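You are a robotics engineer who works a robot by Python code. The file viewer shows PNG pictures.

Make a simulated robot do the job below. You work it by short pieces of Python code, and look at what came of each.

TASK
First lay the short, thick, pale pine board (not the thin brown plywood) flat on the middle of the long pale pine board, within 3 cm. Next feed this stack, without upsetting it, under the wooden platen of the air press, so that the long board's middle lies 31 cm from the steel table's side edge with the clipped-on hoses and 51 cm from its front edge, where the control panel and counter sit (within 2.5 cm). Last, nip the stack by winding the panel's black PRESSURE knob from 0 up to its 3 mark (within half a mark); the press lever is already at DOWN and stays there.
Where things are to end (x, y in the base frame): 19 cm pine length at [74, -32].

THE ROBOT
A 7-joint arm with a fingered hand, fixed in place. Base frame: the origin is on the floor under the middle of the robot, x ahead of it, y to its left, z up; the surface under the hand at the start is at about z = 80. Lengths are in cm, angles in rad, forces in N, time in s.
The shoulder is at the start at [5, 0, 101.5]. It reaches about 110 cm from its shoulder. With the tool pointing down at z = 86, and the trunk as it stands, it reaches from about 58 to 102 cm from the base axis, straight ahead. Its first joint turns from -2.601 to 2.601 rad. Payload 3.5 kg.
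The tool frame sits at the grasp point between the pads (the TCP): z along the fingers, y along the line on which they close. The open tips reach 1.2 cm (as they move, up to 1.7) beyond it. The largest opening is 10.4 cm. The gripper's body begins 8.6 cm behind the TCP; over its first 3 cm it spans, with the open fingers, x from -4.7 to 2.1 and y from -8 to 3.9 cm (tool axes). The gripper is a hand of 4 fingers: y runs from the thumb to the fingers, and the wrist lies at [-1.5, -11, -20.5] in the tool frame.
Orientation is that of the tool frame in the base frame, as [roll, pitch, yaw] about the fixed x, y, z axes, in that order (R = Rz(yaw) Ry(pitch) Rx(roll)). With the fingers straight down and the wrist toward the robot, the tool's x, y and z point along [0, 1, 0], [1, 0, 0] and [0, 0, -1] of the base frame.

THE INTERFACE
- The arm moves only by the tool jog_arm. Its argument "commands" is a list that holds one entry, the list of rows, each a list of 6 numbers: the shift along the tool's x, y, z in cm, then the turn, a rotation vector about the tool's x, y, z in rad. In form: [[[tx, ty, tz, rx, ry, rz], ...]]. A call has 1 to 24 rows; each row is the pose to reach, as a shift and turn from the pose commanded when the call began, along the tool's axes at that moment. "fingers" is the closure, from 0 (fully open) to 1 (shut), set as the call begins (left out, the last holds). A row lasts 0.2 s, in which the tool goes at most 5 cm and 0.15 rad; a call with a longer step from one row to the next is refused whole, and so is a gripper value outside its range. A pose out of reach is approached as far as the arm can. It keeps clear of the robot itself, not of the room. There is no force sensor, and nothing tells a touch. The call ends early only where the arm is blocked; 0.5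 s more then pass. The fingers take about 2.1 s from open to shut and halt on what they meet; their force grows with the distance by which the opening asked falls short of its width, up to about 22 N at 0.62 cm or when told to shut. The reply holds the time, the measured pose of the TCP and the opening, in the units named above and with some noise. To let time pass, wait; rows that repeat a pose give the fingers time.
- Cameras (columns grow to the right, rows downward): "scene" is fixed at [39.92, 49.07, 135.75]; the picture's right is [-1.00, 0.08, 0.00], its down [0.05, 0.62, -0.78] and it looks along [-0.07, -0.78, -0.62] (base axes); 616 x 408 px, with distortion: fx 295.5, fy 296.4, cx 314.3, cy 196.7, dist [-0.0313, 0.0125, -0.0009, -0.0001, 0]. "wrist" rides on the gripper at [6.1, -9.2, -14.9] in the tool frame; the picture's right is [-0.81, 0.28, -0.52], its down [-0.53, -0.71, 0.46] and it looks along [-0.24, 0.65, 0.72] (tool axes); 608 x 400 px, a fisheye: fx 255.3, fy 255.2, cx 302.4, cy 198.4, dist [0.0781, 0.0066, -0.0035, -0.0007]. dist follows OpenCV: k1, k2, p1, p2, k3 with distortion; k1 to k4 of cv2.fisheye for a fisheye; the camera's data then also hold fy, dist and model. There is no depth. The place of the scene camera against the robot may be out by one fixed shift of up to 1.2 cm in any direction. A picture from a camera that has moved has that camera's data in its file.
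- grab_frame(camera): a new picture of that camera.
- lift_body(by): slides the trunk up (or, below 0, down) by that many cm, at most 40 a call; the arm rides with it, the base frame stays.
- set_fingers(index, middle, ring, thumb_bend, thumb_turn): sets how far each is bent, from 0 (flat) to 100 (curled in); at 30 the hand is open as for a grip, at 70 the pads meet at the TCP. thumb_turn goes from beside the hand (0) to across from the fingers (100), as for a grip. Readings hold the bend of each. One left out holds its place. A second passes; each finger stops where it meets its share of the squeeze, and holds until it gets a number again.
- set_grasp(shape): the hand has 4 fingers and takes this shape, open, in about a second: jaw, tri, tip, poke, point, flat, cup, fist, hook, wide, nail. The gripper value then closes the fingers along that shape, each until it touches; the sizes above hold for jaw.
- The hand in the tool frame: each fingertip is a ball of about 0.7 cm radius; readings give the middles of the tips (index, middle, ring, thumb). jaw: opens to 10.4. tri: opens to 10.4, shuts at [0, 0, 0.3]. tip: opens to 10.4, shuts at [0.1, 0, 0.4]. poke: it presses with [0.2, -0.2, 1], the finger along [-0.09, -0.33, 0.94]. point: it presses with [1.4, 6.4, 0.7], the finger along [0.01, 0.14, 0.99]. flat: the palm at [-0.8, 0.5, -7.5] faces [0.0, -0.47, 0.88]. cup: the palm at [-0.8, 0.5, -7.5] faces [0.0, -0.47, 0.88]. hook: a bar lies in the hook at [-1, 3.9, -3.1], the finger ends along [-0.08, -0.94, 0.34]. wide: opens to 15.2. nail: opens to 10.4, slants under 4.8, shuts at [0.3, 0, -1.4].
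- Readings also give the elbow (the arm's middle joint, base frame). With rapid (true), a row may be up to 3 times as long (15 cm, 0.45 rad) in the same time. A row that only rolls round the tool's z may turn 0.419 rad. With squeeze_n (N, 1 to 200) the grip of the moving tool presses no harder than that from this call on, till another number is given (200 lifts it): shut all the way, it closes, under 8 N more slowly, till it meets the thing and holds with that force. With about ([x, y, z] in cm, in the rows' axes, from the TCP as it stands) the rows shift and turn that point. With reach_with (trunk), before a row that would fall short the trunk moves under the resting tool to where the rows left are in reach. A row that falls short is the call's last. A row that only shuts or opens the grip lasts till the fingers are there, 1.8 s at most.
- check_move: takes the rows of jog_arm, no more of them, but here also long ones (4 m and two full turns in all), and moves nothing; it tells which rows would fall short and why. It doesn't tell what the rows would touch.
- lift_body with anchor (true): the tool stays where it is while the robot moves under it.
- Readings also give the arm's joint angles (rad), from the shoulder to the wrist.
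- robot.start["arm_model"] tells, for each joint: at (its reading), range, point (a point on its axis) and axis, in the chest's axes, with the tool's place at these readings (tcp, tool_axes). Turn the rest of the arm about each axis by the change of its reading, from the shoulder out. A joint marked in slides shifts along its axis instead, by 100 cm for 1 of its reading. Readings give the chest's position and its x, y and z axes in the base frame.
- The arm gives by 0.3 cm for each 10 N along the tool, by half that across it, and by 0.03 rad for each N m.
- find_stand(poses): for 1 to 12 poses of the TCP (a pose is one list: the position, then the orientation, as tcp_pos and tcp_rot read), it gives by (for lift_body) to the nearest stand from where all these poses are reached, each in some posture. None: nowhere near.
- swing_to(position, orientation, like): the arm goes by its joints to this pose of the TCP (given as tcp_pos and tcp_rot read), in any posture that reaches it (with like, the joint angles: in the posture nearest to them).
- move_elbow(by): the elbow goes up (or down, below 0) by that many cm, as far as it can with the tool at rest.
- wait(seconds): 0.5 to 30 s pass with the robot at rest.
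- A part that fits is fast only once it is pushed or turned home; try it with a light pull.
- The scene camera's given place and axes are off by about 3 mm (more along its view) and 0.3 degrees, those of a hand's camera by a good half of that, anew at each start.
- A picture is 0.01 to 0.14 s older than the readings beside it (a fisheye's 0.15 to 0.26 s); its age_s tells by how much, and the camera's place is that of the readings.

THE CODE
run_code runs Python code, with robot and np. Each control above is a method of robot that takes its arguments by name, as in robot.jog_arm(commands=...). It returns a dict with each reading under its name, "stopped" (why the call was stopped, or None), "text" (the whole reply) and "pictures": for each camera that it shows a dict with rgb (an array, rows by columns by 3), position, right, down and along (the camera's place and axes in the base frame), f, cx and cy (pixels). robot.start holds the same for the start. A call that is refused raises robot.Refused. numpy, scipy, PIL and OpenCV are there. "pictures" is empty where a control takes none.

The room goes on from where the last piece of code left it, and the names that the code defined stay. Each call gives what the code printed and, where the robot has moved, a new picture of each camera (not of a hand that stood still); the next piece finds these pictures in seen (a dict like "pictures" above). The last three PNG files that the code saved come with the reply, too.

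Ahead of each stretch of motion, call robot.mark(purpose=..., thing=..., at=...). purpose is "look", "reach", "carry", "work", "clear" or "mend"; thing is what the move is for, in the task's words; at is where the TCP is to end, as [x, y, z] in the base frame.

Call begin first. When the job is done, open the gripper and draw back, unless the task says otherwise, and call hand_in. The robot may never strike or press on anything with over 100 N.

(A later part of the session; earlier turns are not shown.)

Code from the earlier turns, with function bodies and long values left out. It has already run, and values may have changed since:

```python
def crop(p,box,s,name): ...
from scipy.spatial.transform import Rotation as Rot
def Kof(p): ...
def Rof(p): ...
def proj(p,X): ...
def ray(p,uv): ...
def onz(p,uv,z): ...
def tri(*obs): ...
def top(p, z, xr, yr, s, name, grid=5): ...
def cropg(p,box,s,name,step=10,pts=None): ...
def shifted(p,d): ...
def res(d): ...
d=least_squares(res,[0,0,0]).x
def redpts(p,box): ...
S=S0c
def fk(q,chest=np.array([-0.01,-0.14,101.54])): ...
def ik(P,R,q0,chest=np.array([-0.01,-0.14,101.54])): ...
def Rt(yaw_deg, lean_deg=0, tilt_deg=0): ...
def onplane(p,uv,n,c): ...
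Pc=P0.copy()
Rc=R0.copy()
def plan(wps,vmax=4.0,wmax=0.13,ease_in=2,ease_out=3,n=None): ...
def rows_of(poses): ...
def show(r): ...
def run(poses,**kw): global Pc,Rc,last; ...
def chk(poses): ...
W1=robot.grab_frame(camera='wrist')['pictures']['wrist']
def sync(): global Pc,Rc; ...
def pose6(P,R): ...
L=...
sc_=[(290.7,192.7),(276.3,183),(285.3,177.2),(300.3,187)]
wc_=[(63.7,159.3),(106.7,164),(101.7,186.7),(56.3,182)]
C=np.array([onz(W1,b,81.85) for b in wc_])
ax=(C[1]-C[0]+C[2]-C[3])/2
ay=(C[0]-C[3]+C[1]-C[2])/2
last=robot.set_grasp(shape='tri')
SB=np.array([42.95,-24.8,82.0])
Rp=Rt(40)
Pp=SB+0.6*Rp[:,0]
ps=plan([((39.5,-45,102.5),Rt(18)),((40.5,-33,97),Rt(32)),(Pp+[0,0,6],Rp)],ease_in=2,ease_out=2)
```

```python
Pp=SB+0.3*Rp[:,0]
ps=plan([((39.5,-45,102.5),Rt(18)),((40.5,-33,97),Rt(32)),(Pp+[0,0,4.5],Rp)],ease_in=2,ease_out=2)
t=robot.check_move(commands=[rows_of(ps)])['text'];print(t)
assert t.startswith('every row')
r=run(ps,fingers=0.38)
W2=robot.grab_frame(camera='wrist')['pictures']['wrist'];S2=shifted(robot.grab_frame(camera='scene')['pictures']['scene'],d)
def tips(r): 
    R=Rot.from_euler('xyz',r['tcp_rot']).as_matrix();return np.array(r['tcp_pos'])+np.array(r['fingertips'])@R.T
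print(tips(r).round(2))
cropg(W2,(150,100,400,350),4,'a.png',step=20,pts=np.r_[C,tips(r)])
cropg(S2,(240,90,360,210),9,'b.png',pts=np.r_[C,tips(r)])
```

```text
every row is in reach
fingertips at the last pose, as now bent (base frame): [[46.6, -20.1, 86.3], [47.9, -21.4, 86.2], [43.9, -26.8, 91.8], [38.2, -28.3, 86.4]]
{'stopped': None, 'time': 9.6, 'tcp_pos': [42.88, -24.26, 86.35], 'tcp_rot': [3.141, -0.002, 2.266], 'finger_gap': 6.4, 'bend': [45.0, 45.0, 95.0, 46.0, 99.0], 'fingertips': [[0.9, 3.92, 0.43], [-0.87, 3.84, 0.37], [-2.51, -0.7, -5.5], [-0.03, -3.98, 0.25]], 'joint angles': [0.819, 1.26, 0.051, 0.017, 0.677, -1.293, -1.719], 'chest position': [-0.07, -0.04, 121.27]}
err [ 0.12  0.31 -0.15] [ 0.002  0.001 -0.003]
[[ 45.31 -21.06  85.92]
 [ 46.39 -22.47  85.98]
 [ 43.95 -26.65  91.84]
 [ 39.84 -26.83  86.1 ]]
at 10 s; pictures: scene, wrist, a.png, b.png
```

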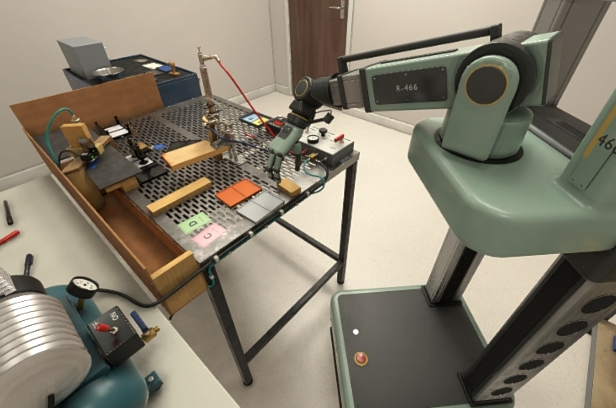

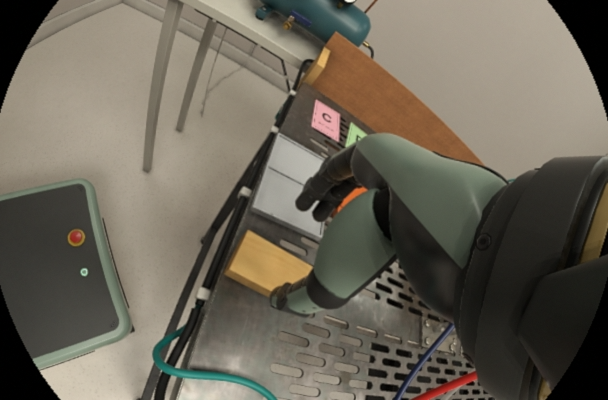

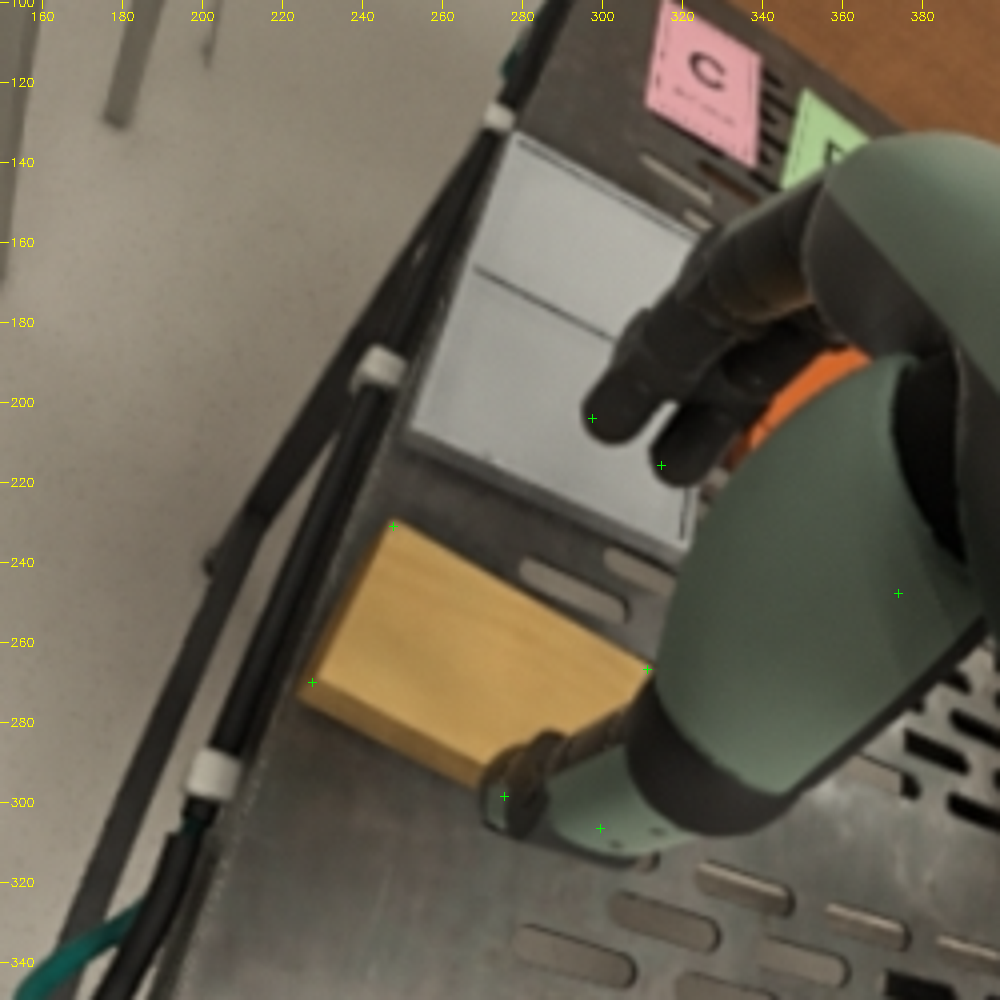

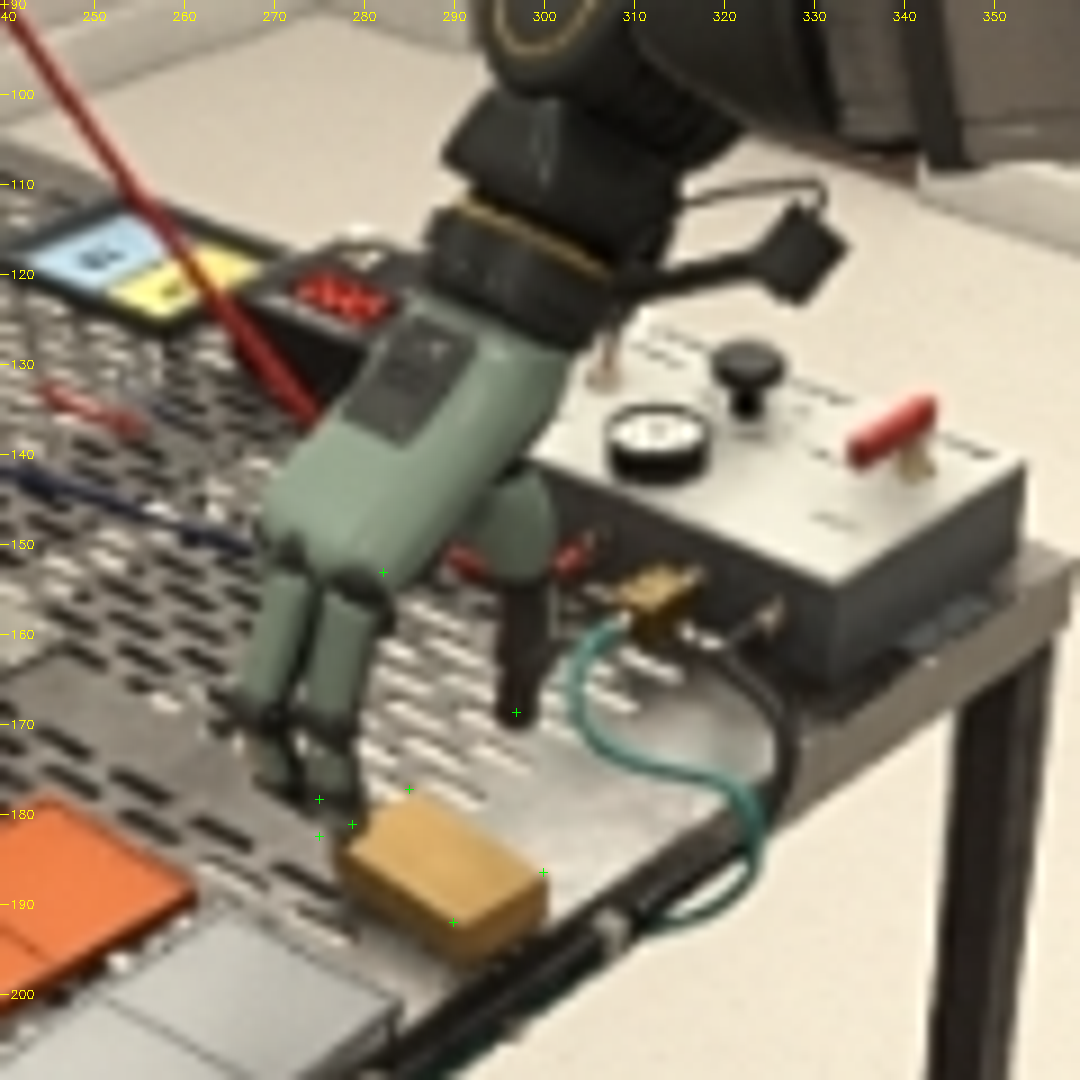

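```python
def syncpos():
    global Pc
    Pc=np.array(last['tcp_pos'],float)
syncpos()
Pp=np.array([42.8,-24.55,81.5])
r=run(plan([(Pp,Rp)],vmax=2.2,ease_in=1,ease_out=2))
print(tips(r).round(2))
r=run([(Pc,Rc)],fingers=1.0,squeeze_n=15)
print(r['text']);print(tips(r).round(2))
W3=robot.grab_frame(camera='wrist')['pictures']['wrist'];S3=shifted(robot.grab_frame(camera='scene')['pictures']['scene'],d)
cropg(W3,(150,100,400,350),4,'a.png',step=20,pts=np.r_[C,tips(r)])
cropg(S3,(240,90,360,210),9,'b.png',pts=np.r_[C,tips(r)])
```

```text
{'stopped': None, 'time': 10.8, 'tcp_pos': [42.63, -24.76, 81.59], 'tcp_rot': [3.139, -0.001, 2.268], 'finger_gap': 6.4, 'bend': [45.0, 45.0, 95.0, 46.0, 99.0], 'fingertips': [[0.9, 3.92, 0.43], [-0.87, 3.84, 0.37], [-2.51, -0.7, -5.5], [-0.03, -3.98, 0.25]], 'joint angles': [0.831, 1.164, 0.059, 0.026, 0.696, -1.227, -1.792], 'chest position': [-0.07, -0.04, 121.27]}
err [-0.17 -0.21  0.09] [ 0.002 -0.001 -0.001]
[[ 45.06 -21.55  81.17]
 [ 46.13 -22.96  81.23]
 [ 43.7  -27.15  87.09]
 [ 39.6  -27.34  81.33]]
{'stopped': None, 'time': 12.9, 'tcp_pos': [42.62, -24.76, 81.57], 'tcp_rot': [3.139, -0.001, 2.268], 'finger_gap': 3.43, 'bend': [58.0, 58.0, 99.0, 55.0, 100.0], 'fingertips': [[0.9, 2.31, 0.44], [-0.93, 2.32, 0.33], [-2.49, -0.66, -6.07], [-0.03, -2.62, 0.29]], 'joint angles': [0.831, 1.164, 0.059, 0.026, 0.696, -1.227, -1.792], 'chest position': [-0.07, -0.04, 121.27]}
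err [-0.18 -0.21  0.07] [ 0.002 -0.001 -0.001]
time: 12.9
tcp_pos: [42.62, -24.76, 81.57]
tcp_rot: [3.139, -0.001, 2.268]
finger_gap: 3.43
shape: tri
bend: [58.0, 58.0, 99.0, 55.0, 100.0]
fingertips: [[0.9, 2.31, 0.44], [-0.93, 2.32, 0.33], [-2.49, -0.66, -6.07], [-0.03, -2.62, 0.29]]
joint angles: [0.831, 1.164, 0.059, 0.026, 0.696, -1.227, -1.792]
elbow: [29.0, -26.16, 106.12]
joints allow a turn about the tool's z of: [0.873, -1.745]
trunk travel left (down, up): [-70.0, 1.0]
chest position: [-0.07, -0.04, 121.27]
chest axes: [[1.0, 0.0, 0.0007], [0.0, 1.0, 0.0001], [-0.0007, -0.0001, 1.0]]
[[ 43.81 -22.59  81.14]
 [ 45.   -23.98  81.25]
 [ 43.7  -27.11  87.64]
 [ 40.63 -26.46  81.27]]
at 13 s; pictures: scene, wrist, a.png, b.png
```

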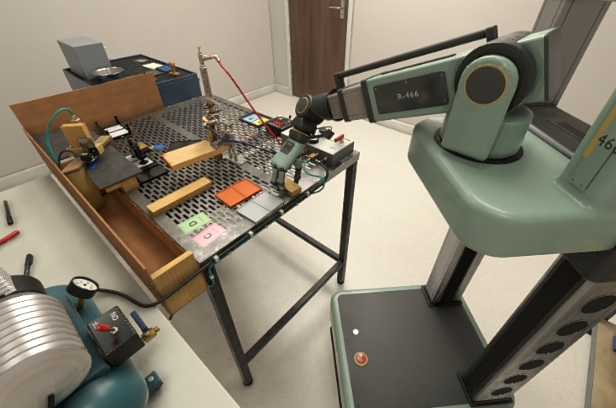

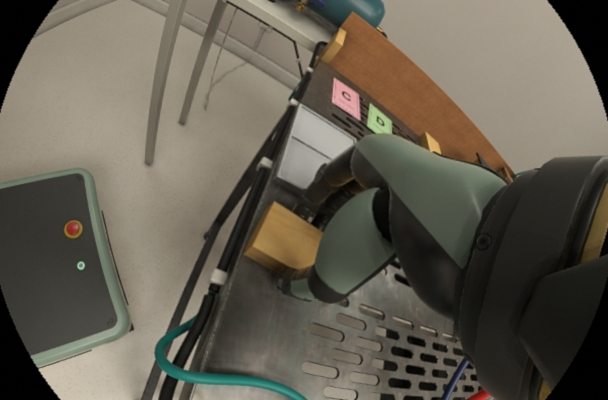

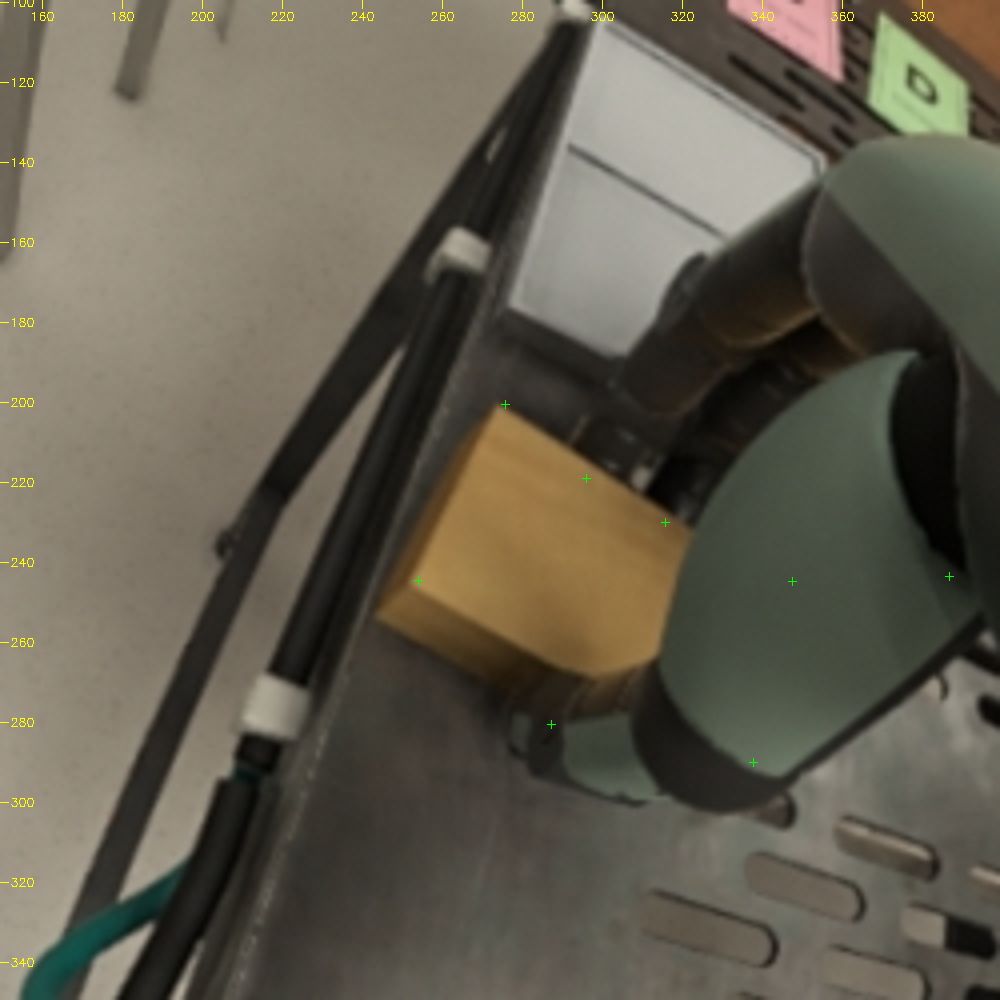

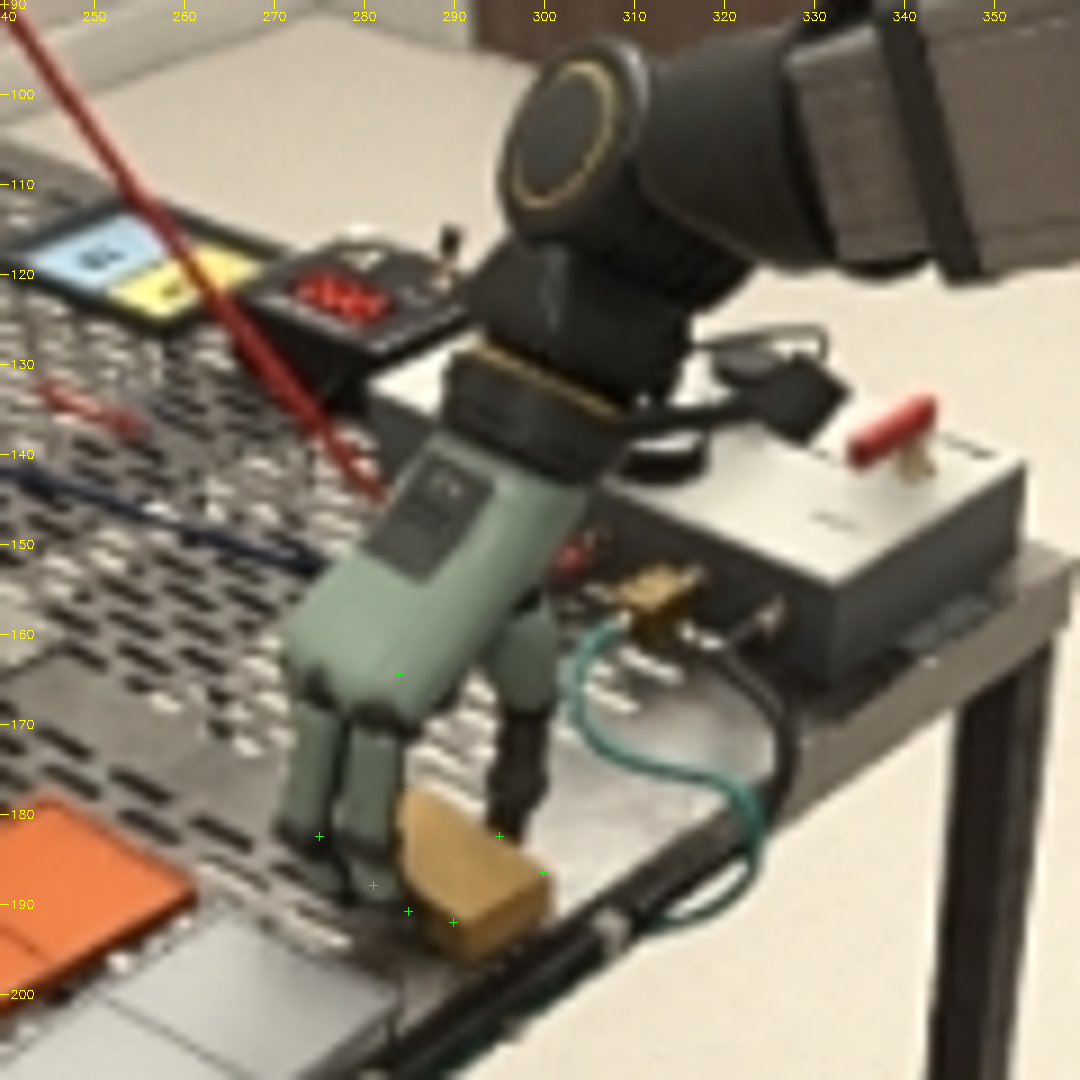

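```python
Pm=np.array(last['tcp_pos']);Rm=Rot.from_euler('xyz',last['tcp_rot']).as_matrix()
def intool(p,uv,xt):
    n=Rm[:,0];return (Rm.T@(onplane(p,uv,n,n@Pm+xt)-Pm)).round(2)
for nm,uv,xt in [('mid pip',(273.6,182.5),-1.0),('idx pip',(280.3,184.5),0.8),('mid dip',(276.5,187.5),-0.95),('idx mcp',(281,168),0.7),('mid mcp',(274.5,166),-1.2)]: print(nm,intool(S3,uv,xt))
cropg(W1,(190,50,300,170),9,'a.png',pts=[[77.26,-28.51,88.07],[80.19,-15.04,81.95],[83.13,-17.83,81.95],[66.8,-28.46,81.95],[69.63,-31.29,81.95]])
```

```text
mid pip [-1.    4.79 -2.93]
idx pip [ 0.8   3.75 -2.61]
mid dip [-0.95  3.96 -0.69]
idx mcp [ 0.7   2.93 -7.93]
mid mcp [-1.2   3.75 -8.11]
at 13 s; pictures: a.png
```

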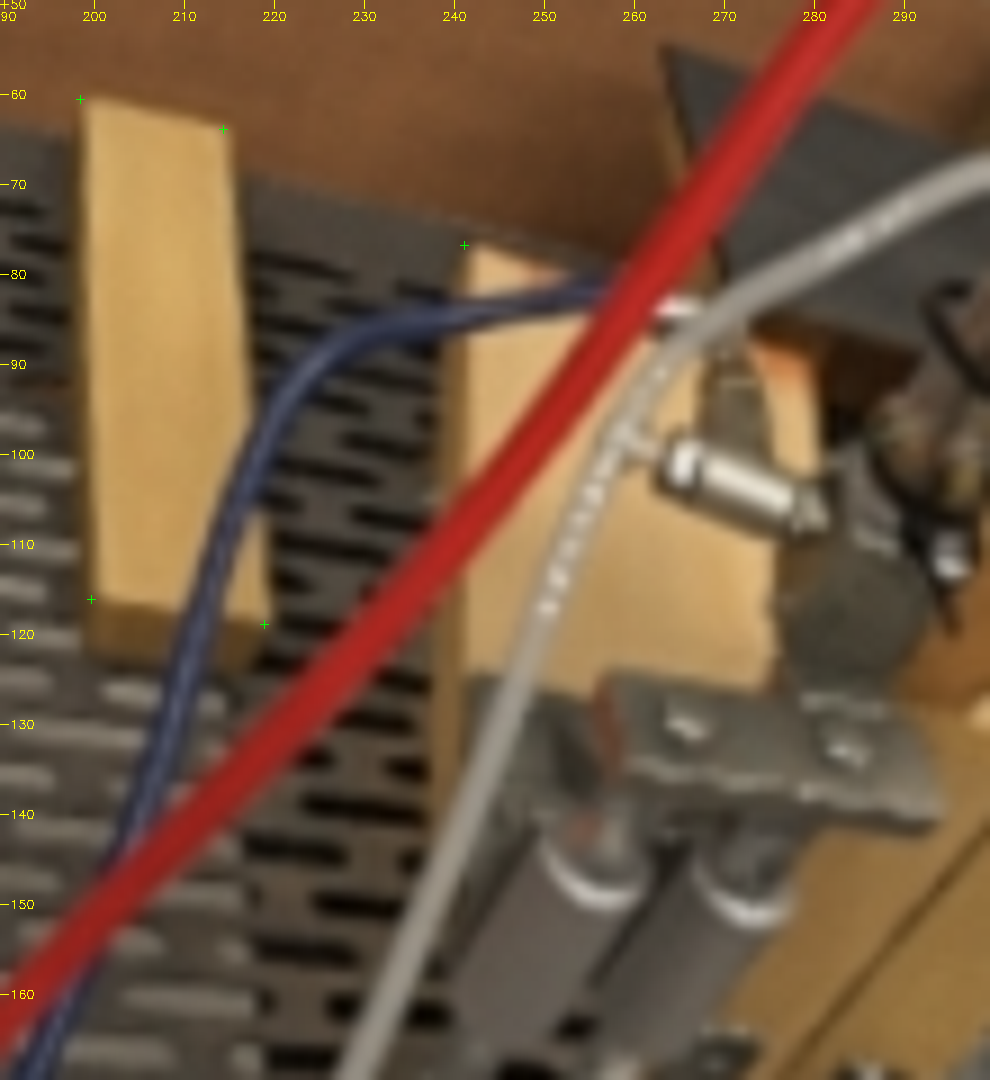

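```python
syncpos()
LB=np.array([75.0,-23.17,0]);ea=np.array([1,1,0])/2**.5;eb=np.array([1,-1,0])/2**.5
Rl=Rt(-45)
Ppl=LB+(0.24+0.6)*ea+0.15*eb+[0,0,83.5]
ps=plan([(Pc+[0.3,0.2,4],Rt(39)),((56,-21,89),Rt(3)),((70.5,-20.3,88),Rt(-38)),(Ppl+[0,0,2.0],Rl)],vmax=3.6,ease_in=2,ease_out=3)
t=robot.check_move(commands=[rows_of(ps)])['text'];print(len(ps),t)
assert t.startswith('every row')
robot.mark(purpose='carry',thing='short pine board',at=[round(float(a),1) for a in Ppl])
r=run(ps)
def snap():
    return robot.grab_frame(camera='wrist')['pictures']['wrist'],shifted(robot.grab_frame(camera='scene')['pictures']['scene'],d)
W4,S4=snap()
LC=np.array([[80.19,-15.04,81.95],[83.13,-17.83,81.95],[69.63,-31.29,81.95],[66.8,-28.46,81.95],[77.26,-28.51,88.07]])
cropg(W4,(180,100,480,400),4,'a.png',step=20,pts=LC)
cropg(S4,(130,110,250,225),9,'b.png',pts=LC)
```

```text
16 every row is in reach
fingertips at the last pose, as now bent (base frame): [[78.0, -23.7, 85.3], [76.7, -25.0, 85.3], [73.5, -24.0, 91.8], [73.9, -20.8, 85.4]]
{'stopped': None, 'time': 17.1, 'tcp_pos': [75.95, -22.63, 85.64], 'tcp_rot': [-3.139, -0.002, 0.789], 'finger_gap': 3.33, 'bend': [58.0, 58.0, 100.0, 55.0, 100.0], 'fingertips': [[0.9, 2.31, 0.44], [-0.93, 2.32, 0.33], [-2.52, -0.35, -6.56], [0.17, -2.74, 0.32]], 'joint angles': [0.251, 1.34, 0.143, 0.115, -0.429, -0.813, 0.744], 'chest position': [0.03, 0.09, 121.35]}
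err [0.25 0.05 0.14] [0.003 0.    0.004]
at 17 s; pictures: scene, wrist, a.png, b.png
```

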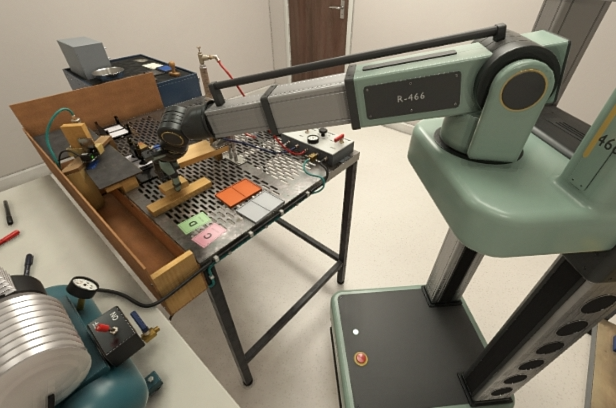

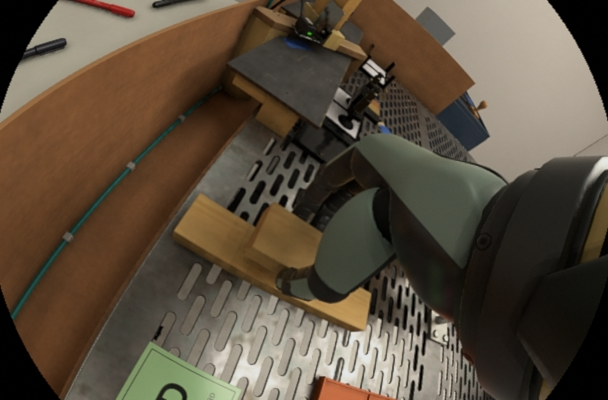

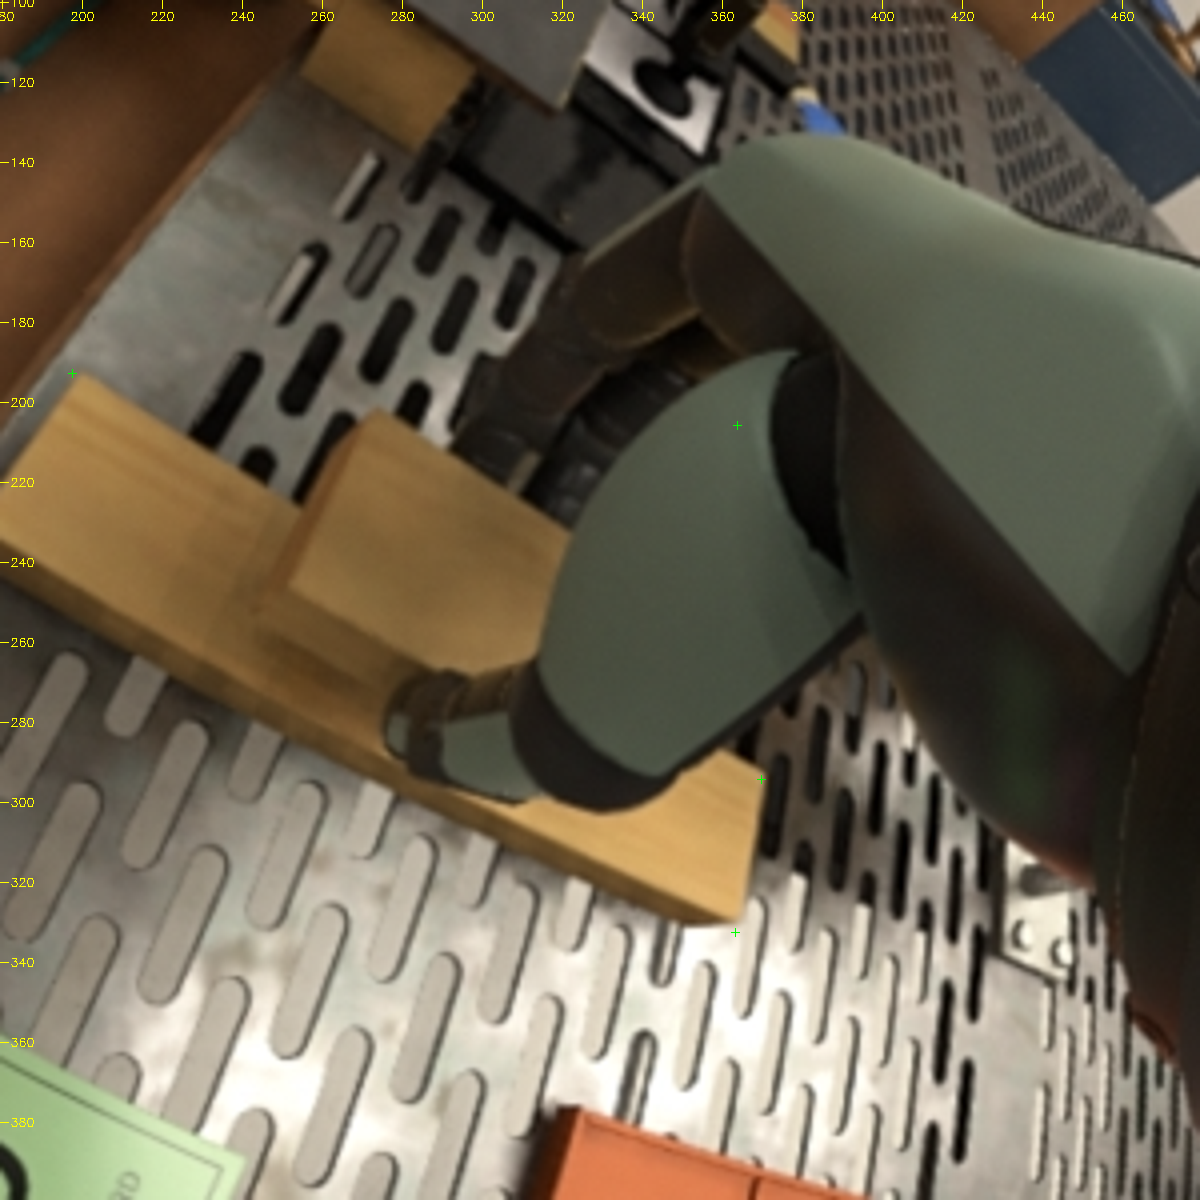

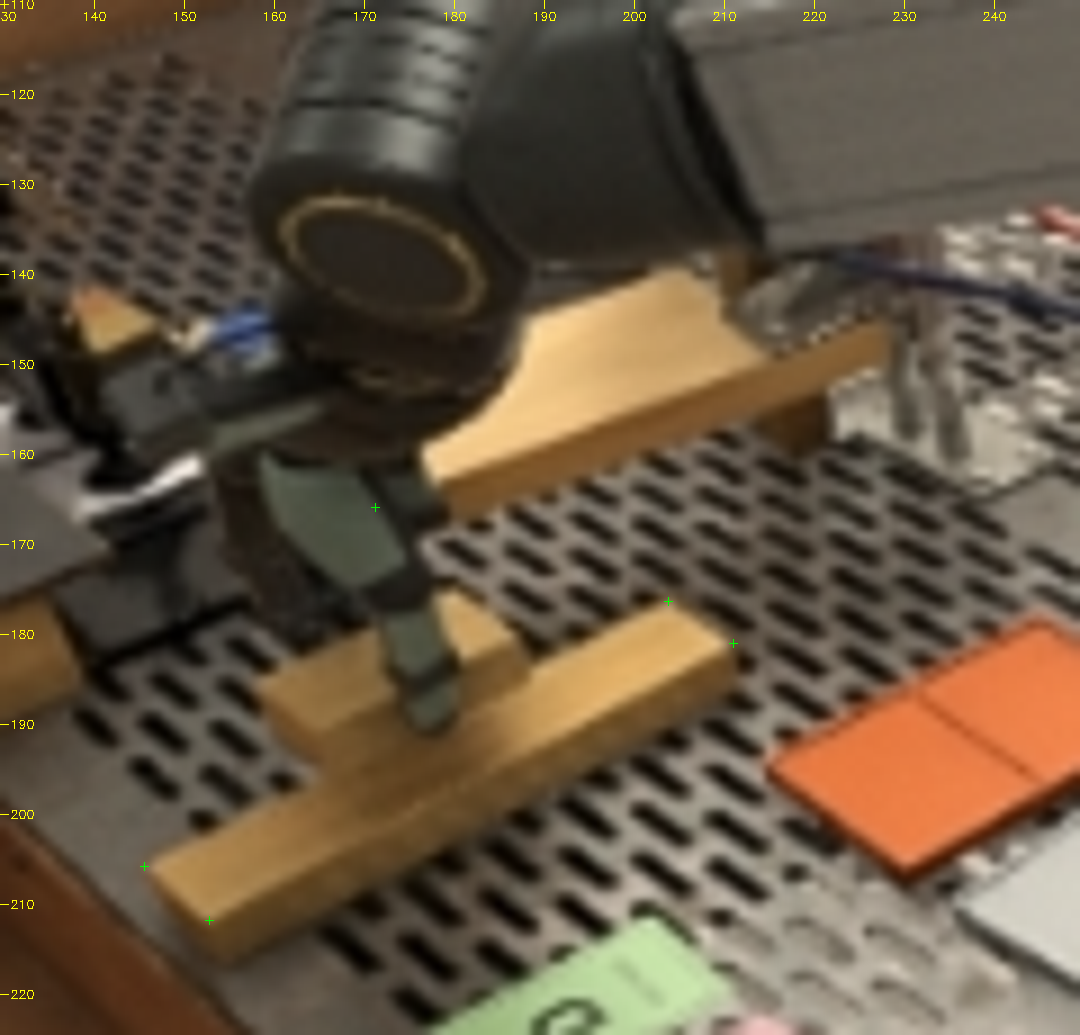

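```python
def ab(P): P=np.array(P);return np.r_[(P-LB)@ea,(P-LB)@eb,P[2]].round(2)
for a,b in [((158,185.7),(274,201.7)),((164.3,190.7),(251.5,245.7)),((145.9,206),(199,192.3)),((203.7,176.3),(370.5,292)),((211,181),(364,329.5))]:
    X,e=tri((S4,a),(W4,b));print(ab(X),e)
for b in [(199,192.3),(370.5,292),(364,329.5)]: print('L',ab(onz(W4,b,81.9)))
zt=85.64-81.57+81.82
for b in [(274,201.7),(251.5,245.7)]: print('Sw',ab(onz(W4,b,zt)))
for a in [(158,185.7),(164.3,190.7),(186.8,180.5),(180.5,175.3)]: print('Ss',ab(onz(S4,a,zt)))
print(ab(last['tcp_pos']))
cropg(W4,(160,170,320,300),7,'a.png',step=10)
```

```text
[ 4.16  2.7  85.62] [0.02, 0.02]
[ 4.35 -1.59 86.07] [0.03, 0.03]
[ 9.45  2.22 81.69] [0.04, 0.04]
[-9.75  2.37 81.7 ] [0.03, 0.03]
[-9.74 -1.67 81.7 ] [0.02, 0.02]
L [ 9.46  2.13 81.9 ]
L [-9.62  2.27 81.9 ]
L [-9.59 -1.73 81.9 ]
Sw [ 4.2   2.49 85.89]
Sw [ 4.28 -1.51 85.89]
Ss [ 4.3   2.29 85.89]
Ss [ 4.3  -1.32 85.89]
Ss [-2.44 -1.76 85.89]
Ss [-2.67  2.1  85.89]
[ 1.05  0.29 85.64]
at 17 s; pictures: a.png
```

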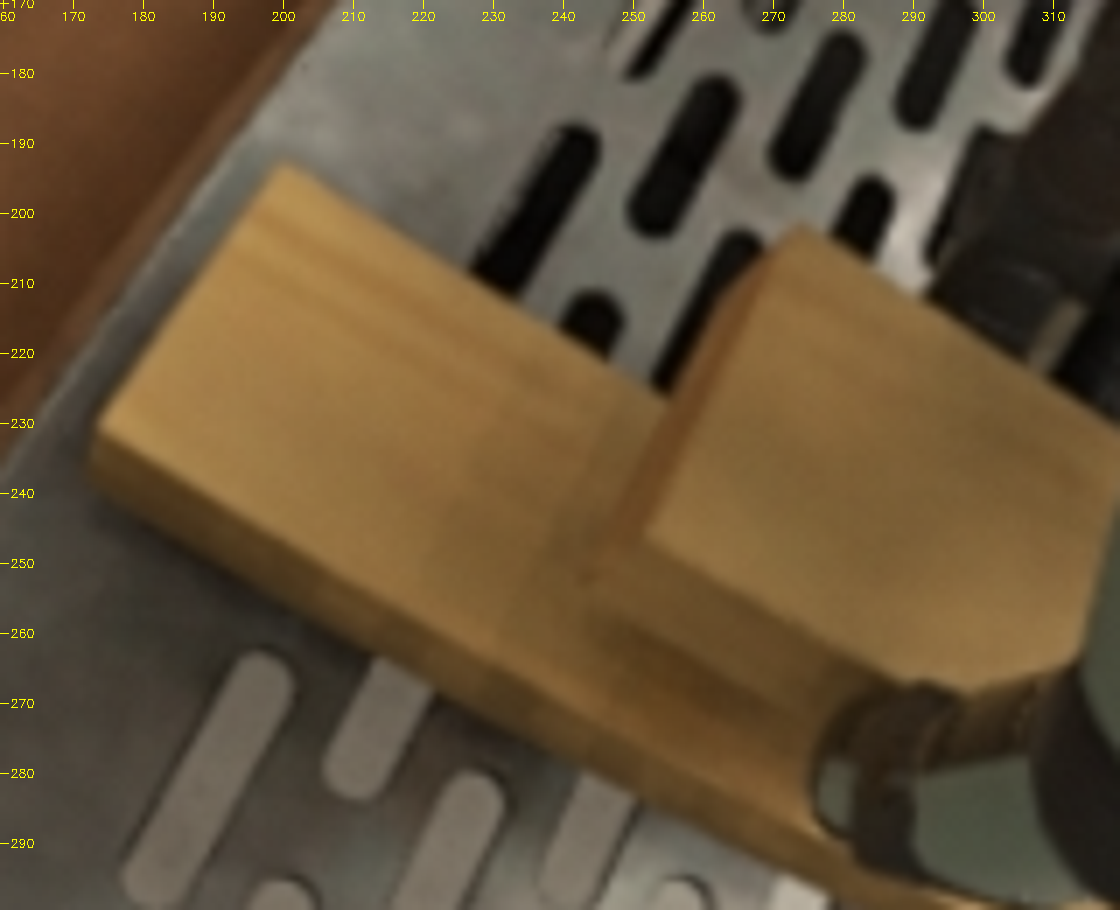

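```python
syncpos()
Pd=Pc-0.12*ea-0.1*eb;Pd[2]=83.38
r=run(plan([(Pd,Rl)],vmax=1.0,ease_in=0,ease_out=2))
robot.mark(purpose='clear',thing='short pine board',at=[round(float(a),1) for a in Pd])
r=run([(Pc,Rc)],fingers=0.42)
print(ab(tips(r)[0]),ab(tips(r)[1]),ab(tips(r)[3]))
W5,S5=snap()
cropg(W5,(160,150,400,350),5,'a.png',step=10)
cropg(S5,(130,130,230,225),10,'b.png')
```

```text
{'stopped': None, 'time': 18.4, 'tcp_pos': [75.72, -22.77, 83.61], 'tcp_rot': [-3.139, -0.002, 0.789], 'finger_gap': 3.36, 'bend': [58.0, 58.0, 100.0, 55.0, 100.0], 'fingertips': [[0.9, 2.31, 0.44], [-0.93, 2.32, 0.33], [-2.52, -0.35, -6.56], [0.03, -2.65, 0.27]], 'joint angles': [0.255, 1.307, 0.145, 0.117, -0.44, -0.782, 0.759], 'chest position': [0.04, 0.09, 121.35]}
err [-0.07 -0.13  0.23] [0.003 0.    0.004]
{'stopped': None, 'time': 20.0, 'tcp_pos': [75.72, -22.77, 83.62], 'tcp_rot': [-3.139, -0.002, 0.789], 'finger_gap': 5.98, 'bend': [47.0, 47.0, 95.0, 47.0, 100.0], 'fingertips': [[0.85, 3.74, 0.36], [-0.8, 3.7, 0.41], [-2.48, -0.71, -5.61], [0.02, -3.8, 0.25]], 'joint angles': [0.255, 1.307, 0.145, 0.117, -0.44, -0.782, 0.759], 'chest position': [0.03, 0.09, 121.35]}
err [-0.07 -0.13  0.24] [0.003 0.    0.004]
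[ 1.66  3.96 83.25] [1.00e-02 3.93e+00 8.32e+01] [ 0.8  -3.57 83.38]
at 20 s; pictures: scene, wrist, a.png, b.png
```

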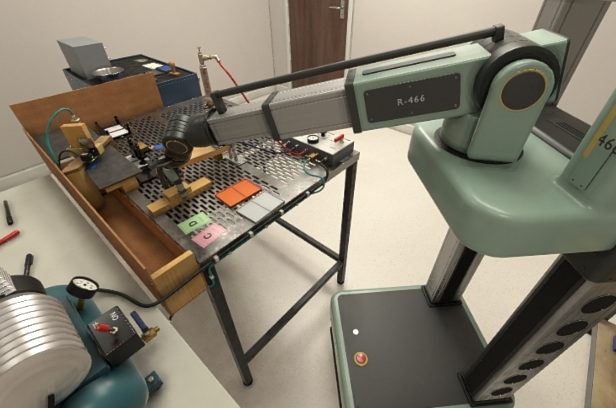

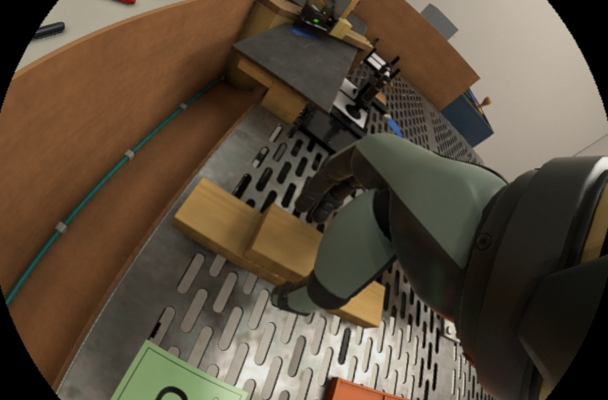

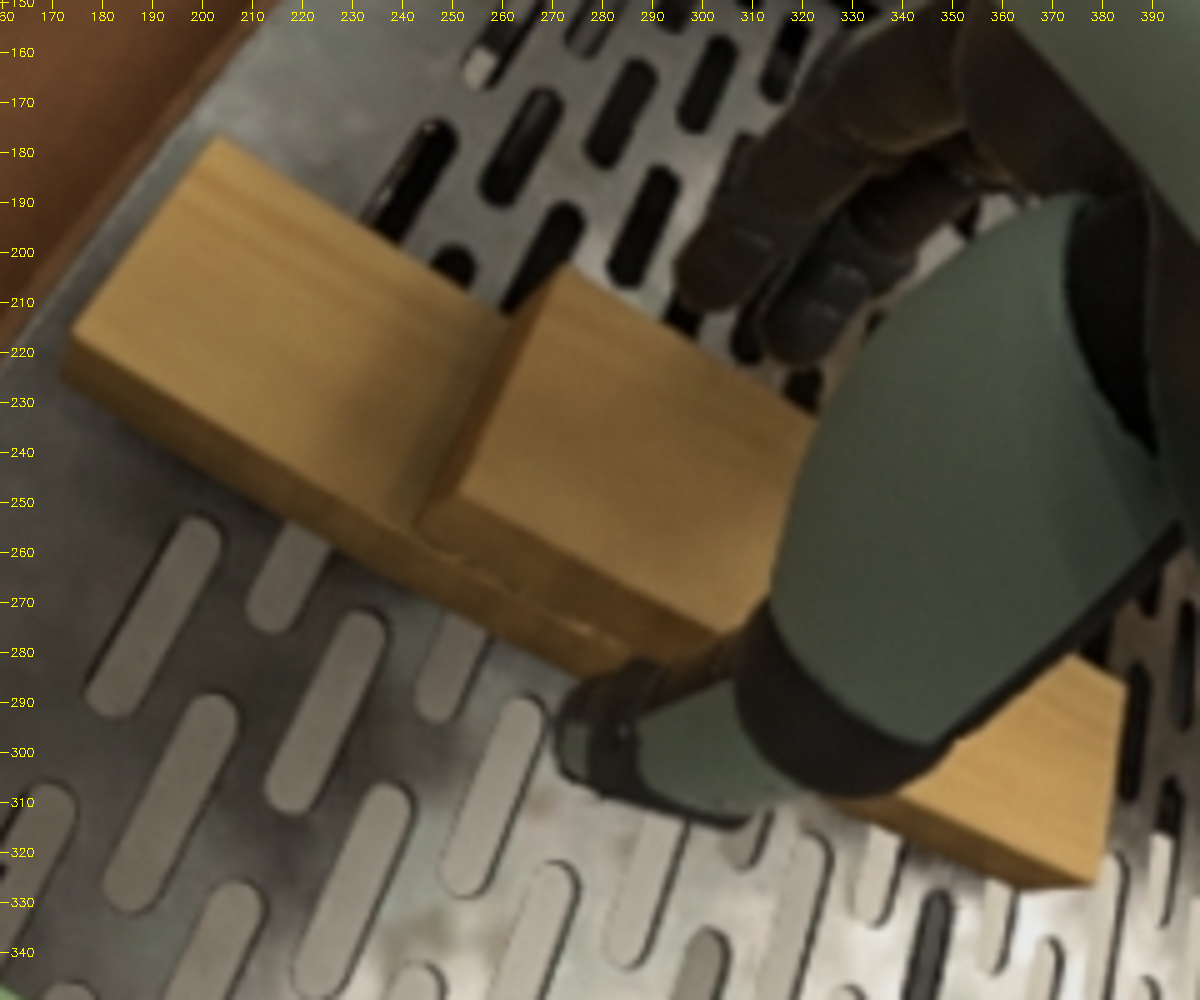

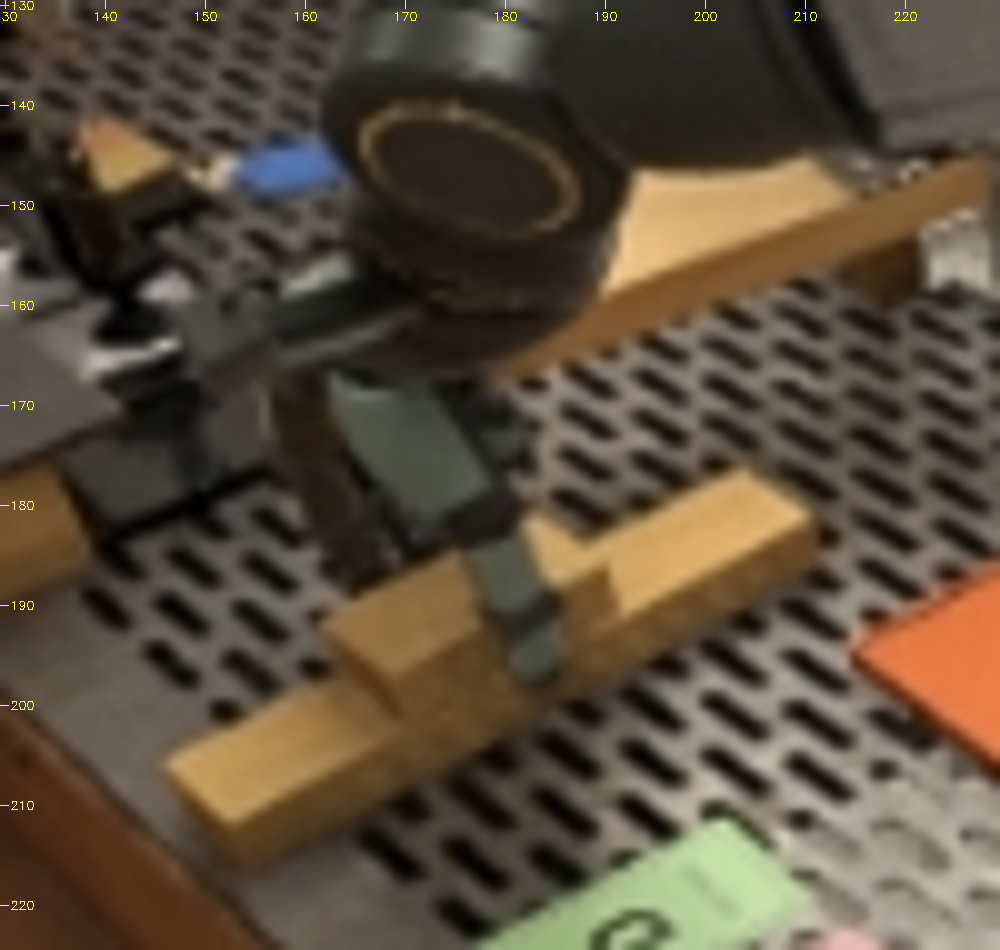

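```python
for b in [(203,176),(173.8,215.3),(385,286.5),(378.7,326.5)]: print('L',ab(onz(W5,b,81.85)))
for b in [(272.3,202),(250,247.3)]: print('S',ab(onz(W5,b,83.7)))
syncpos()
Rg=Rt(-45,17)
Pg=LB+7.85*ea+0.2*eb+[0,0,81.48]
ps=plan([(LB+4.5*ea+0.2*eb+[0,0,84.0],Rt(-45,8)),(LB+7.4*ea+0.2*eb+[0,0,83.0],Rt(-45,15)),(Pg,Rg)],vmax=2.2,wmax=0.08,ease_in=1,ease_out=2)
t=robot.check_move(commands=[rows_of(ps)])['text'];print(len(ps),t)
assert t.startswith('every row')
robot.mark(purpose='reach',thing='long pine board',at=[round(float(a),1) for a in Pg])
r=run(ps)
print([ab(x) for x in tips(r)])
W6,S6=snap()
cropg(W6,(200,130,440,330),5,'a.png',step=10)
cropg(S6,(110,130,230,235),10,'b.png',pts=tips(r))
```

```text
L [ 9.33  2.16 81.85]
L [ 9.32 -1.82 81.85]
L [-9.81  2.2  81.85]
L [-9.69 -1.85 81.85]
S [ 3.94  2.26 83.7 ]
S [ 3.97 -1.78 83.7 ]
6 every row is in reach
fingertips at the last pose, as now bent (base frame): [[83.7, -19.8, 80.7], [82.6, -20.9, 81.2], [79.5, -17.7, 87.4], [77.8, -15.1, 81.0]]
{'stopped': None, 'time': 21.7, 'tcp_pos': [80.74, -17.57, 81.51], 'tcp_rot': [3.137, 0.292, 0.783], 'finger_gap': 6.01, 'bend': [47.0, 47.0, 95.0, 47.0, 100.0], 'fingertips': [[0.85, 3.74, 0.36], [-0.8, 3.7, 0.41], [-2.52, -0.62, -5.53], [0.02, -3.8, 0.25]], 'joint angles': [0.093, 1.3, 0.185, 0.157, -0.714, -1.037, 0.89], 'chest position': [-0.02, 0.12, 121.37]}
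err [0.05 0.19 0.03] [ 0.    -0.006 -0.001]
[array([ 8.72,  3.84, 80.94]), array([ 7.13,  3.8 , 81.36]), array([ 7.2 , -0.55, 87.53]), array([ 7.97, -3.7 , 81.25])]
at 22 s; pictures: scene, wrist, a.png, b.png
```

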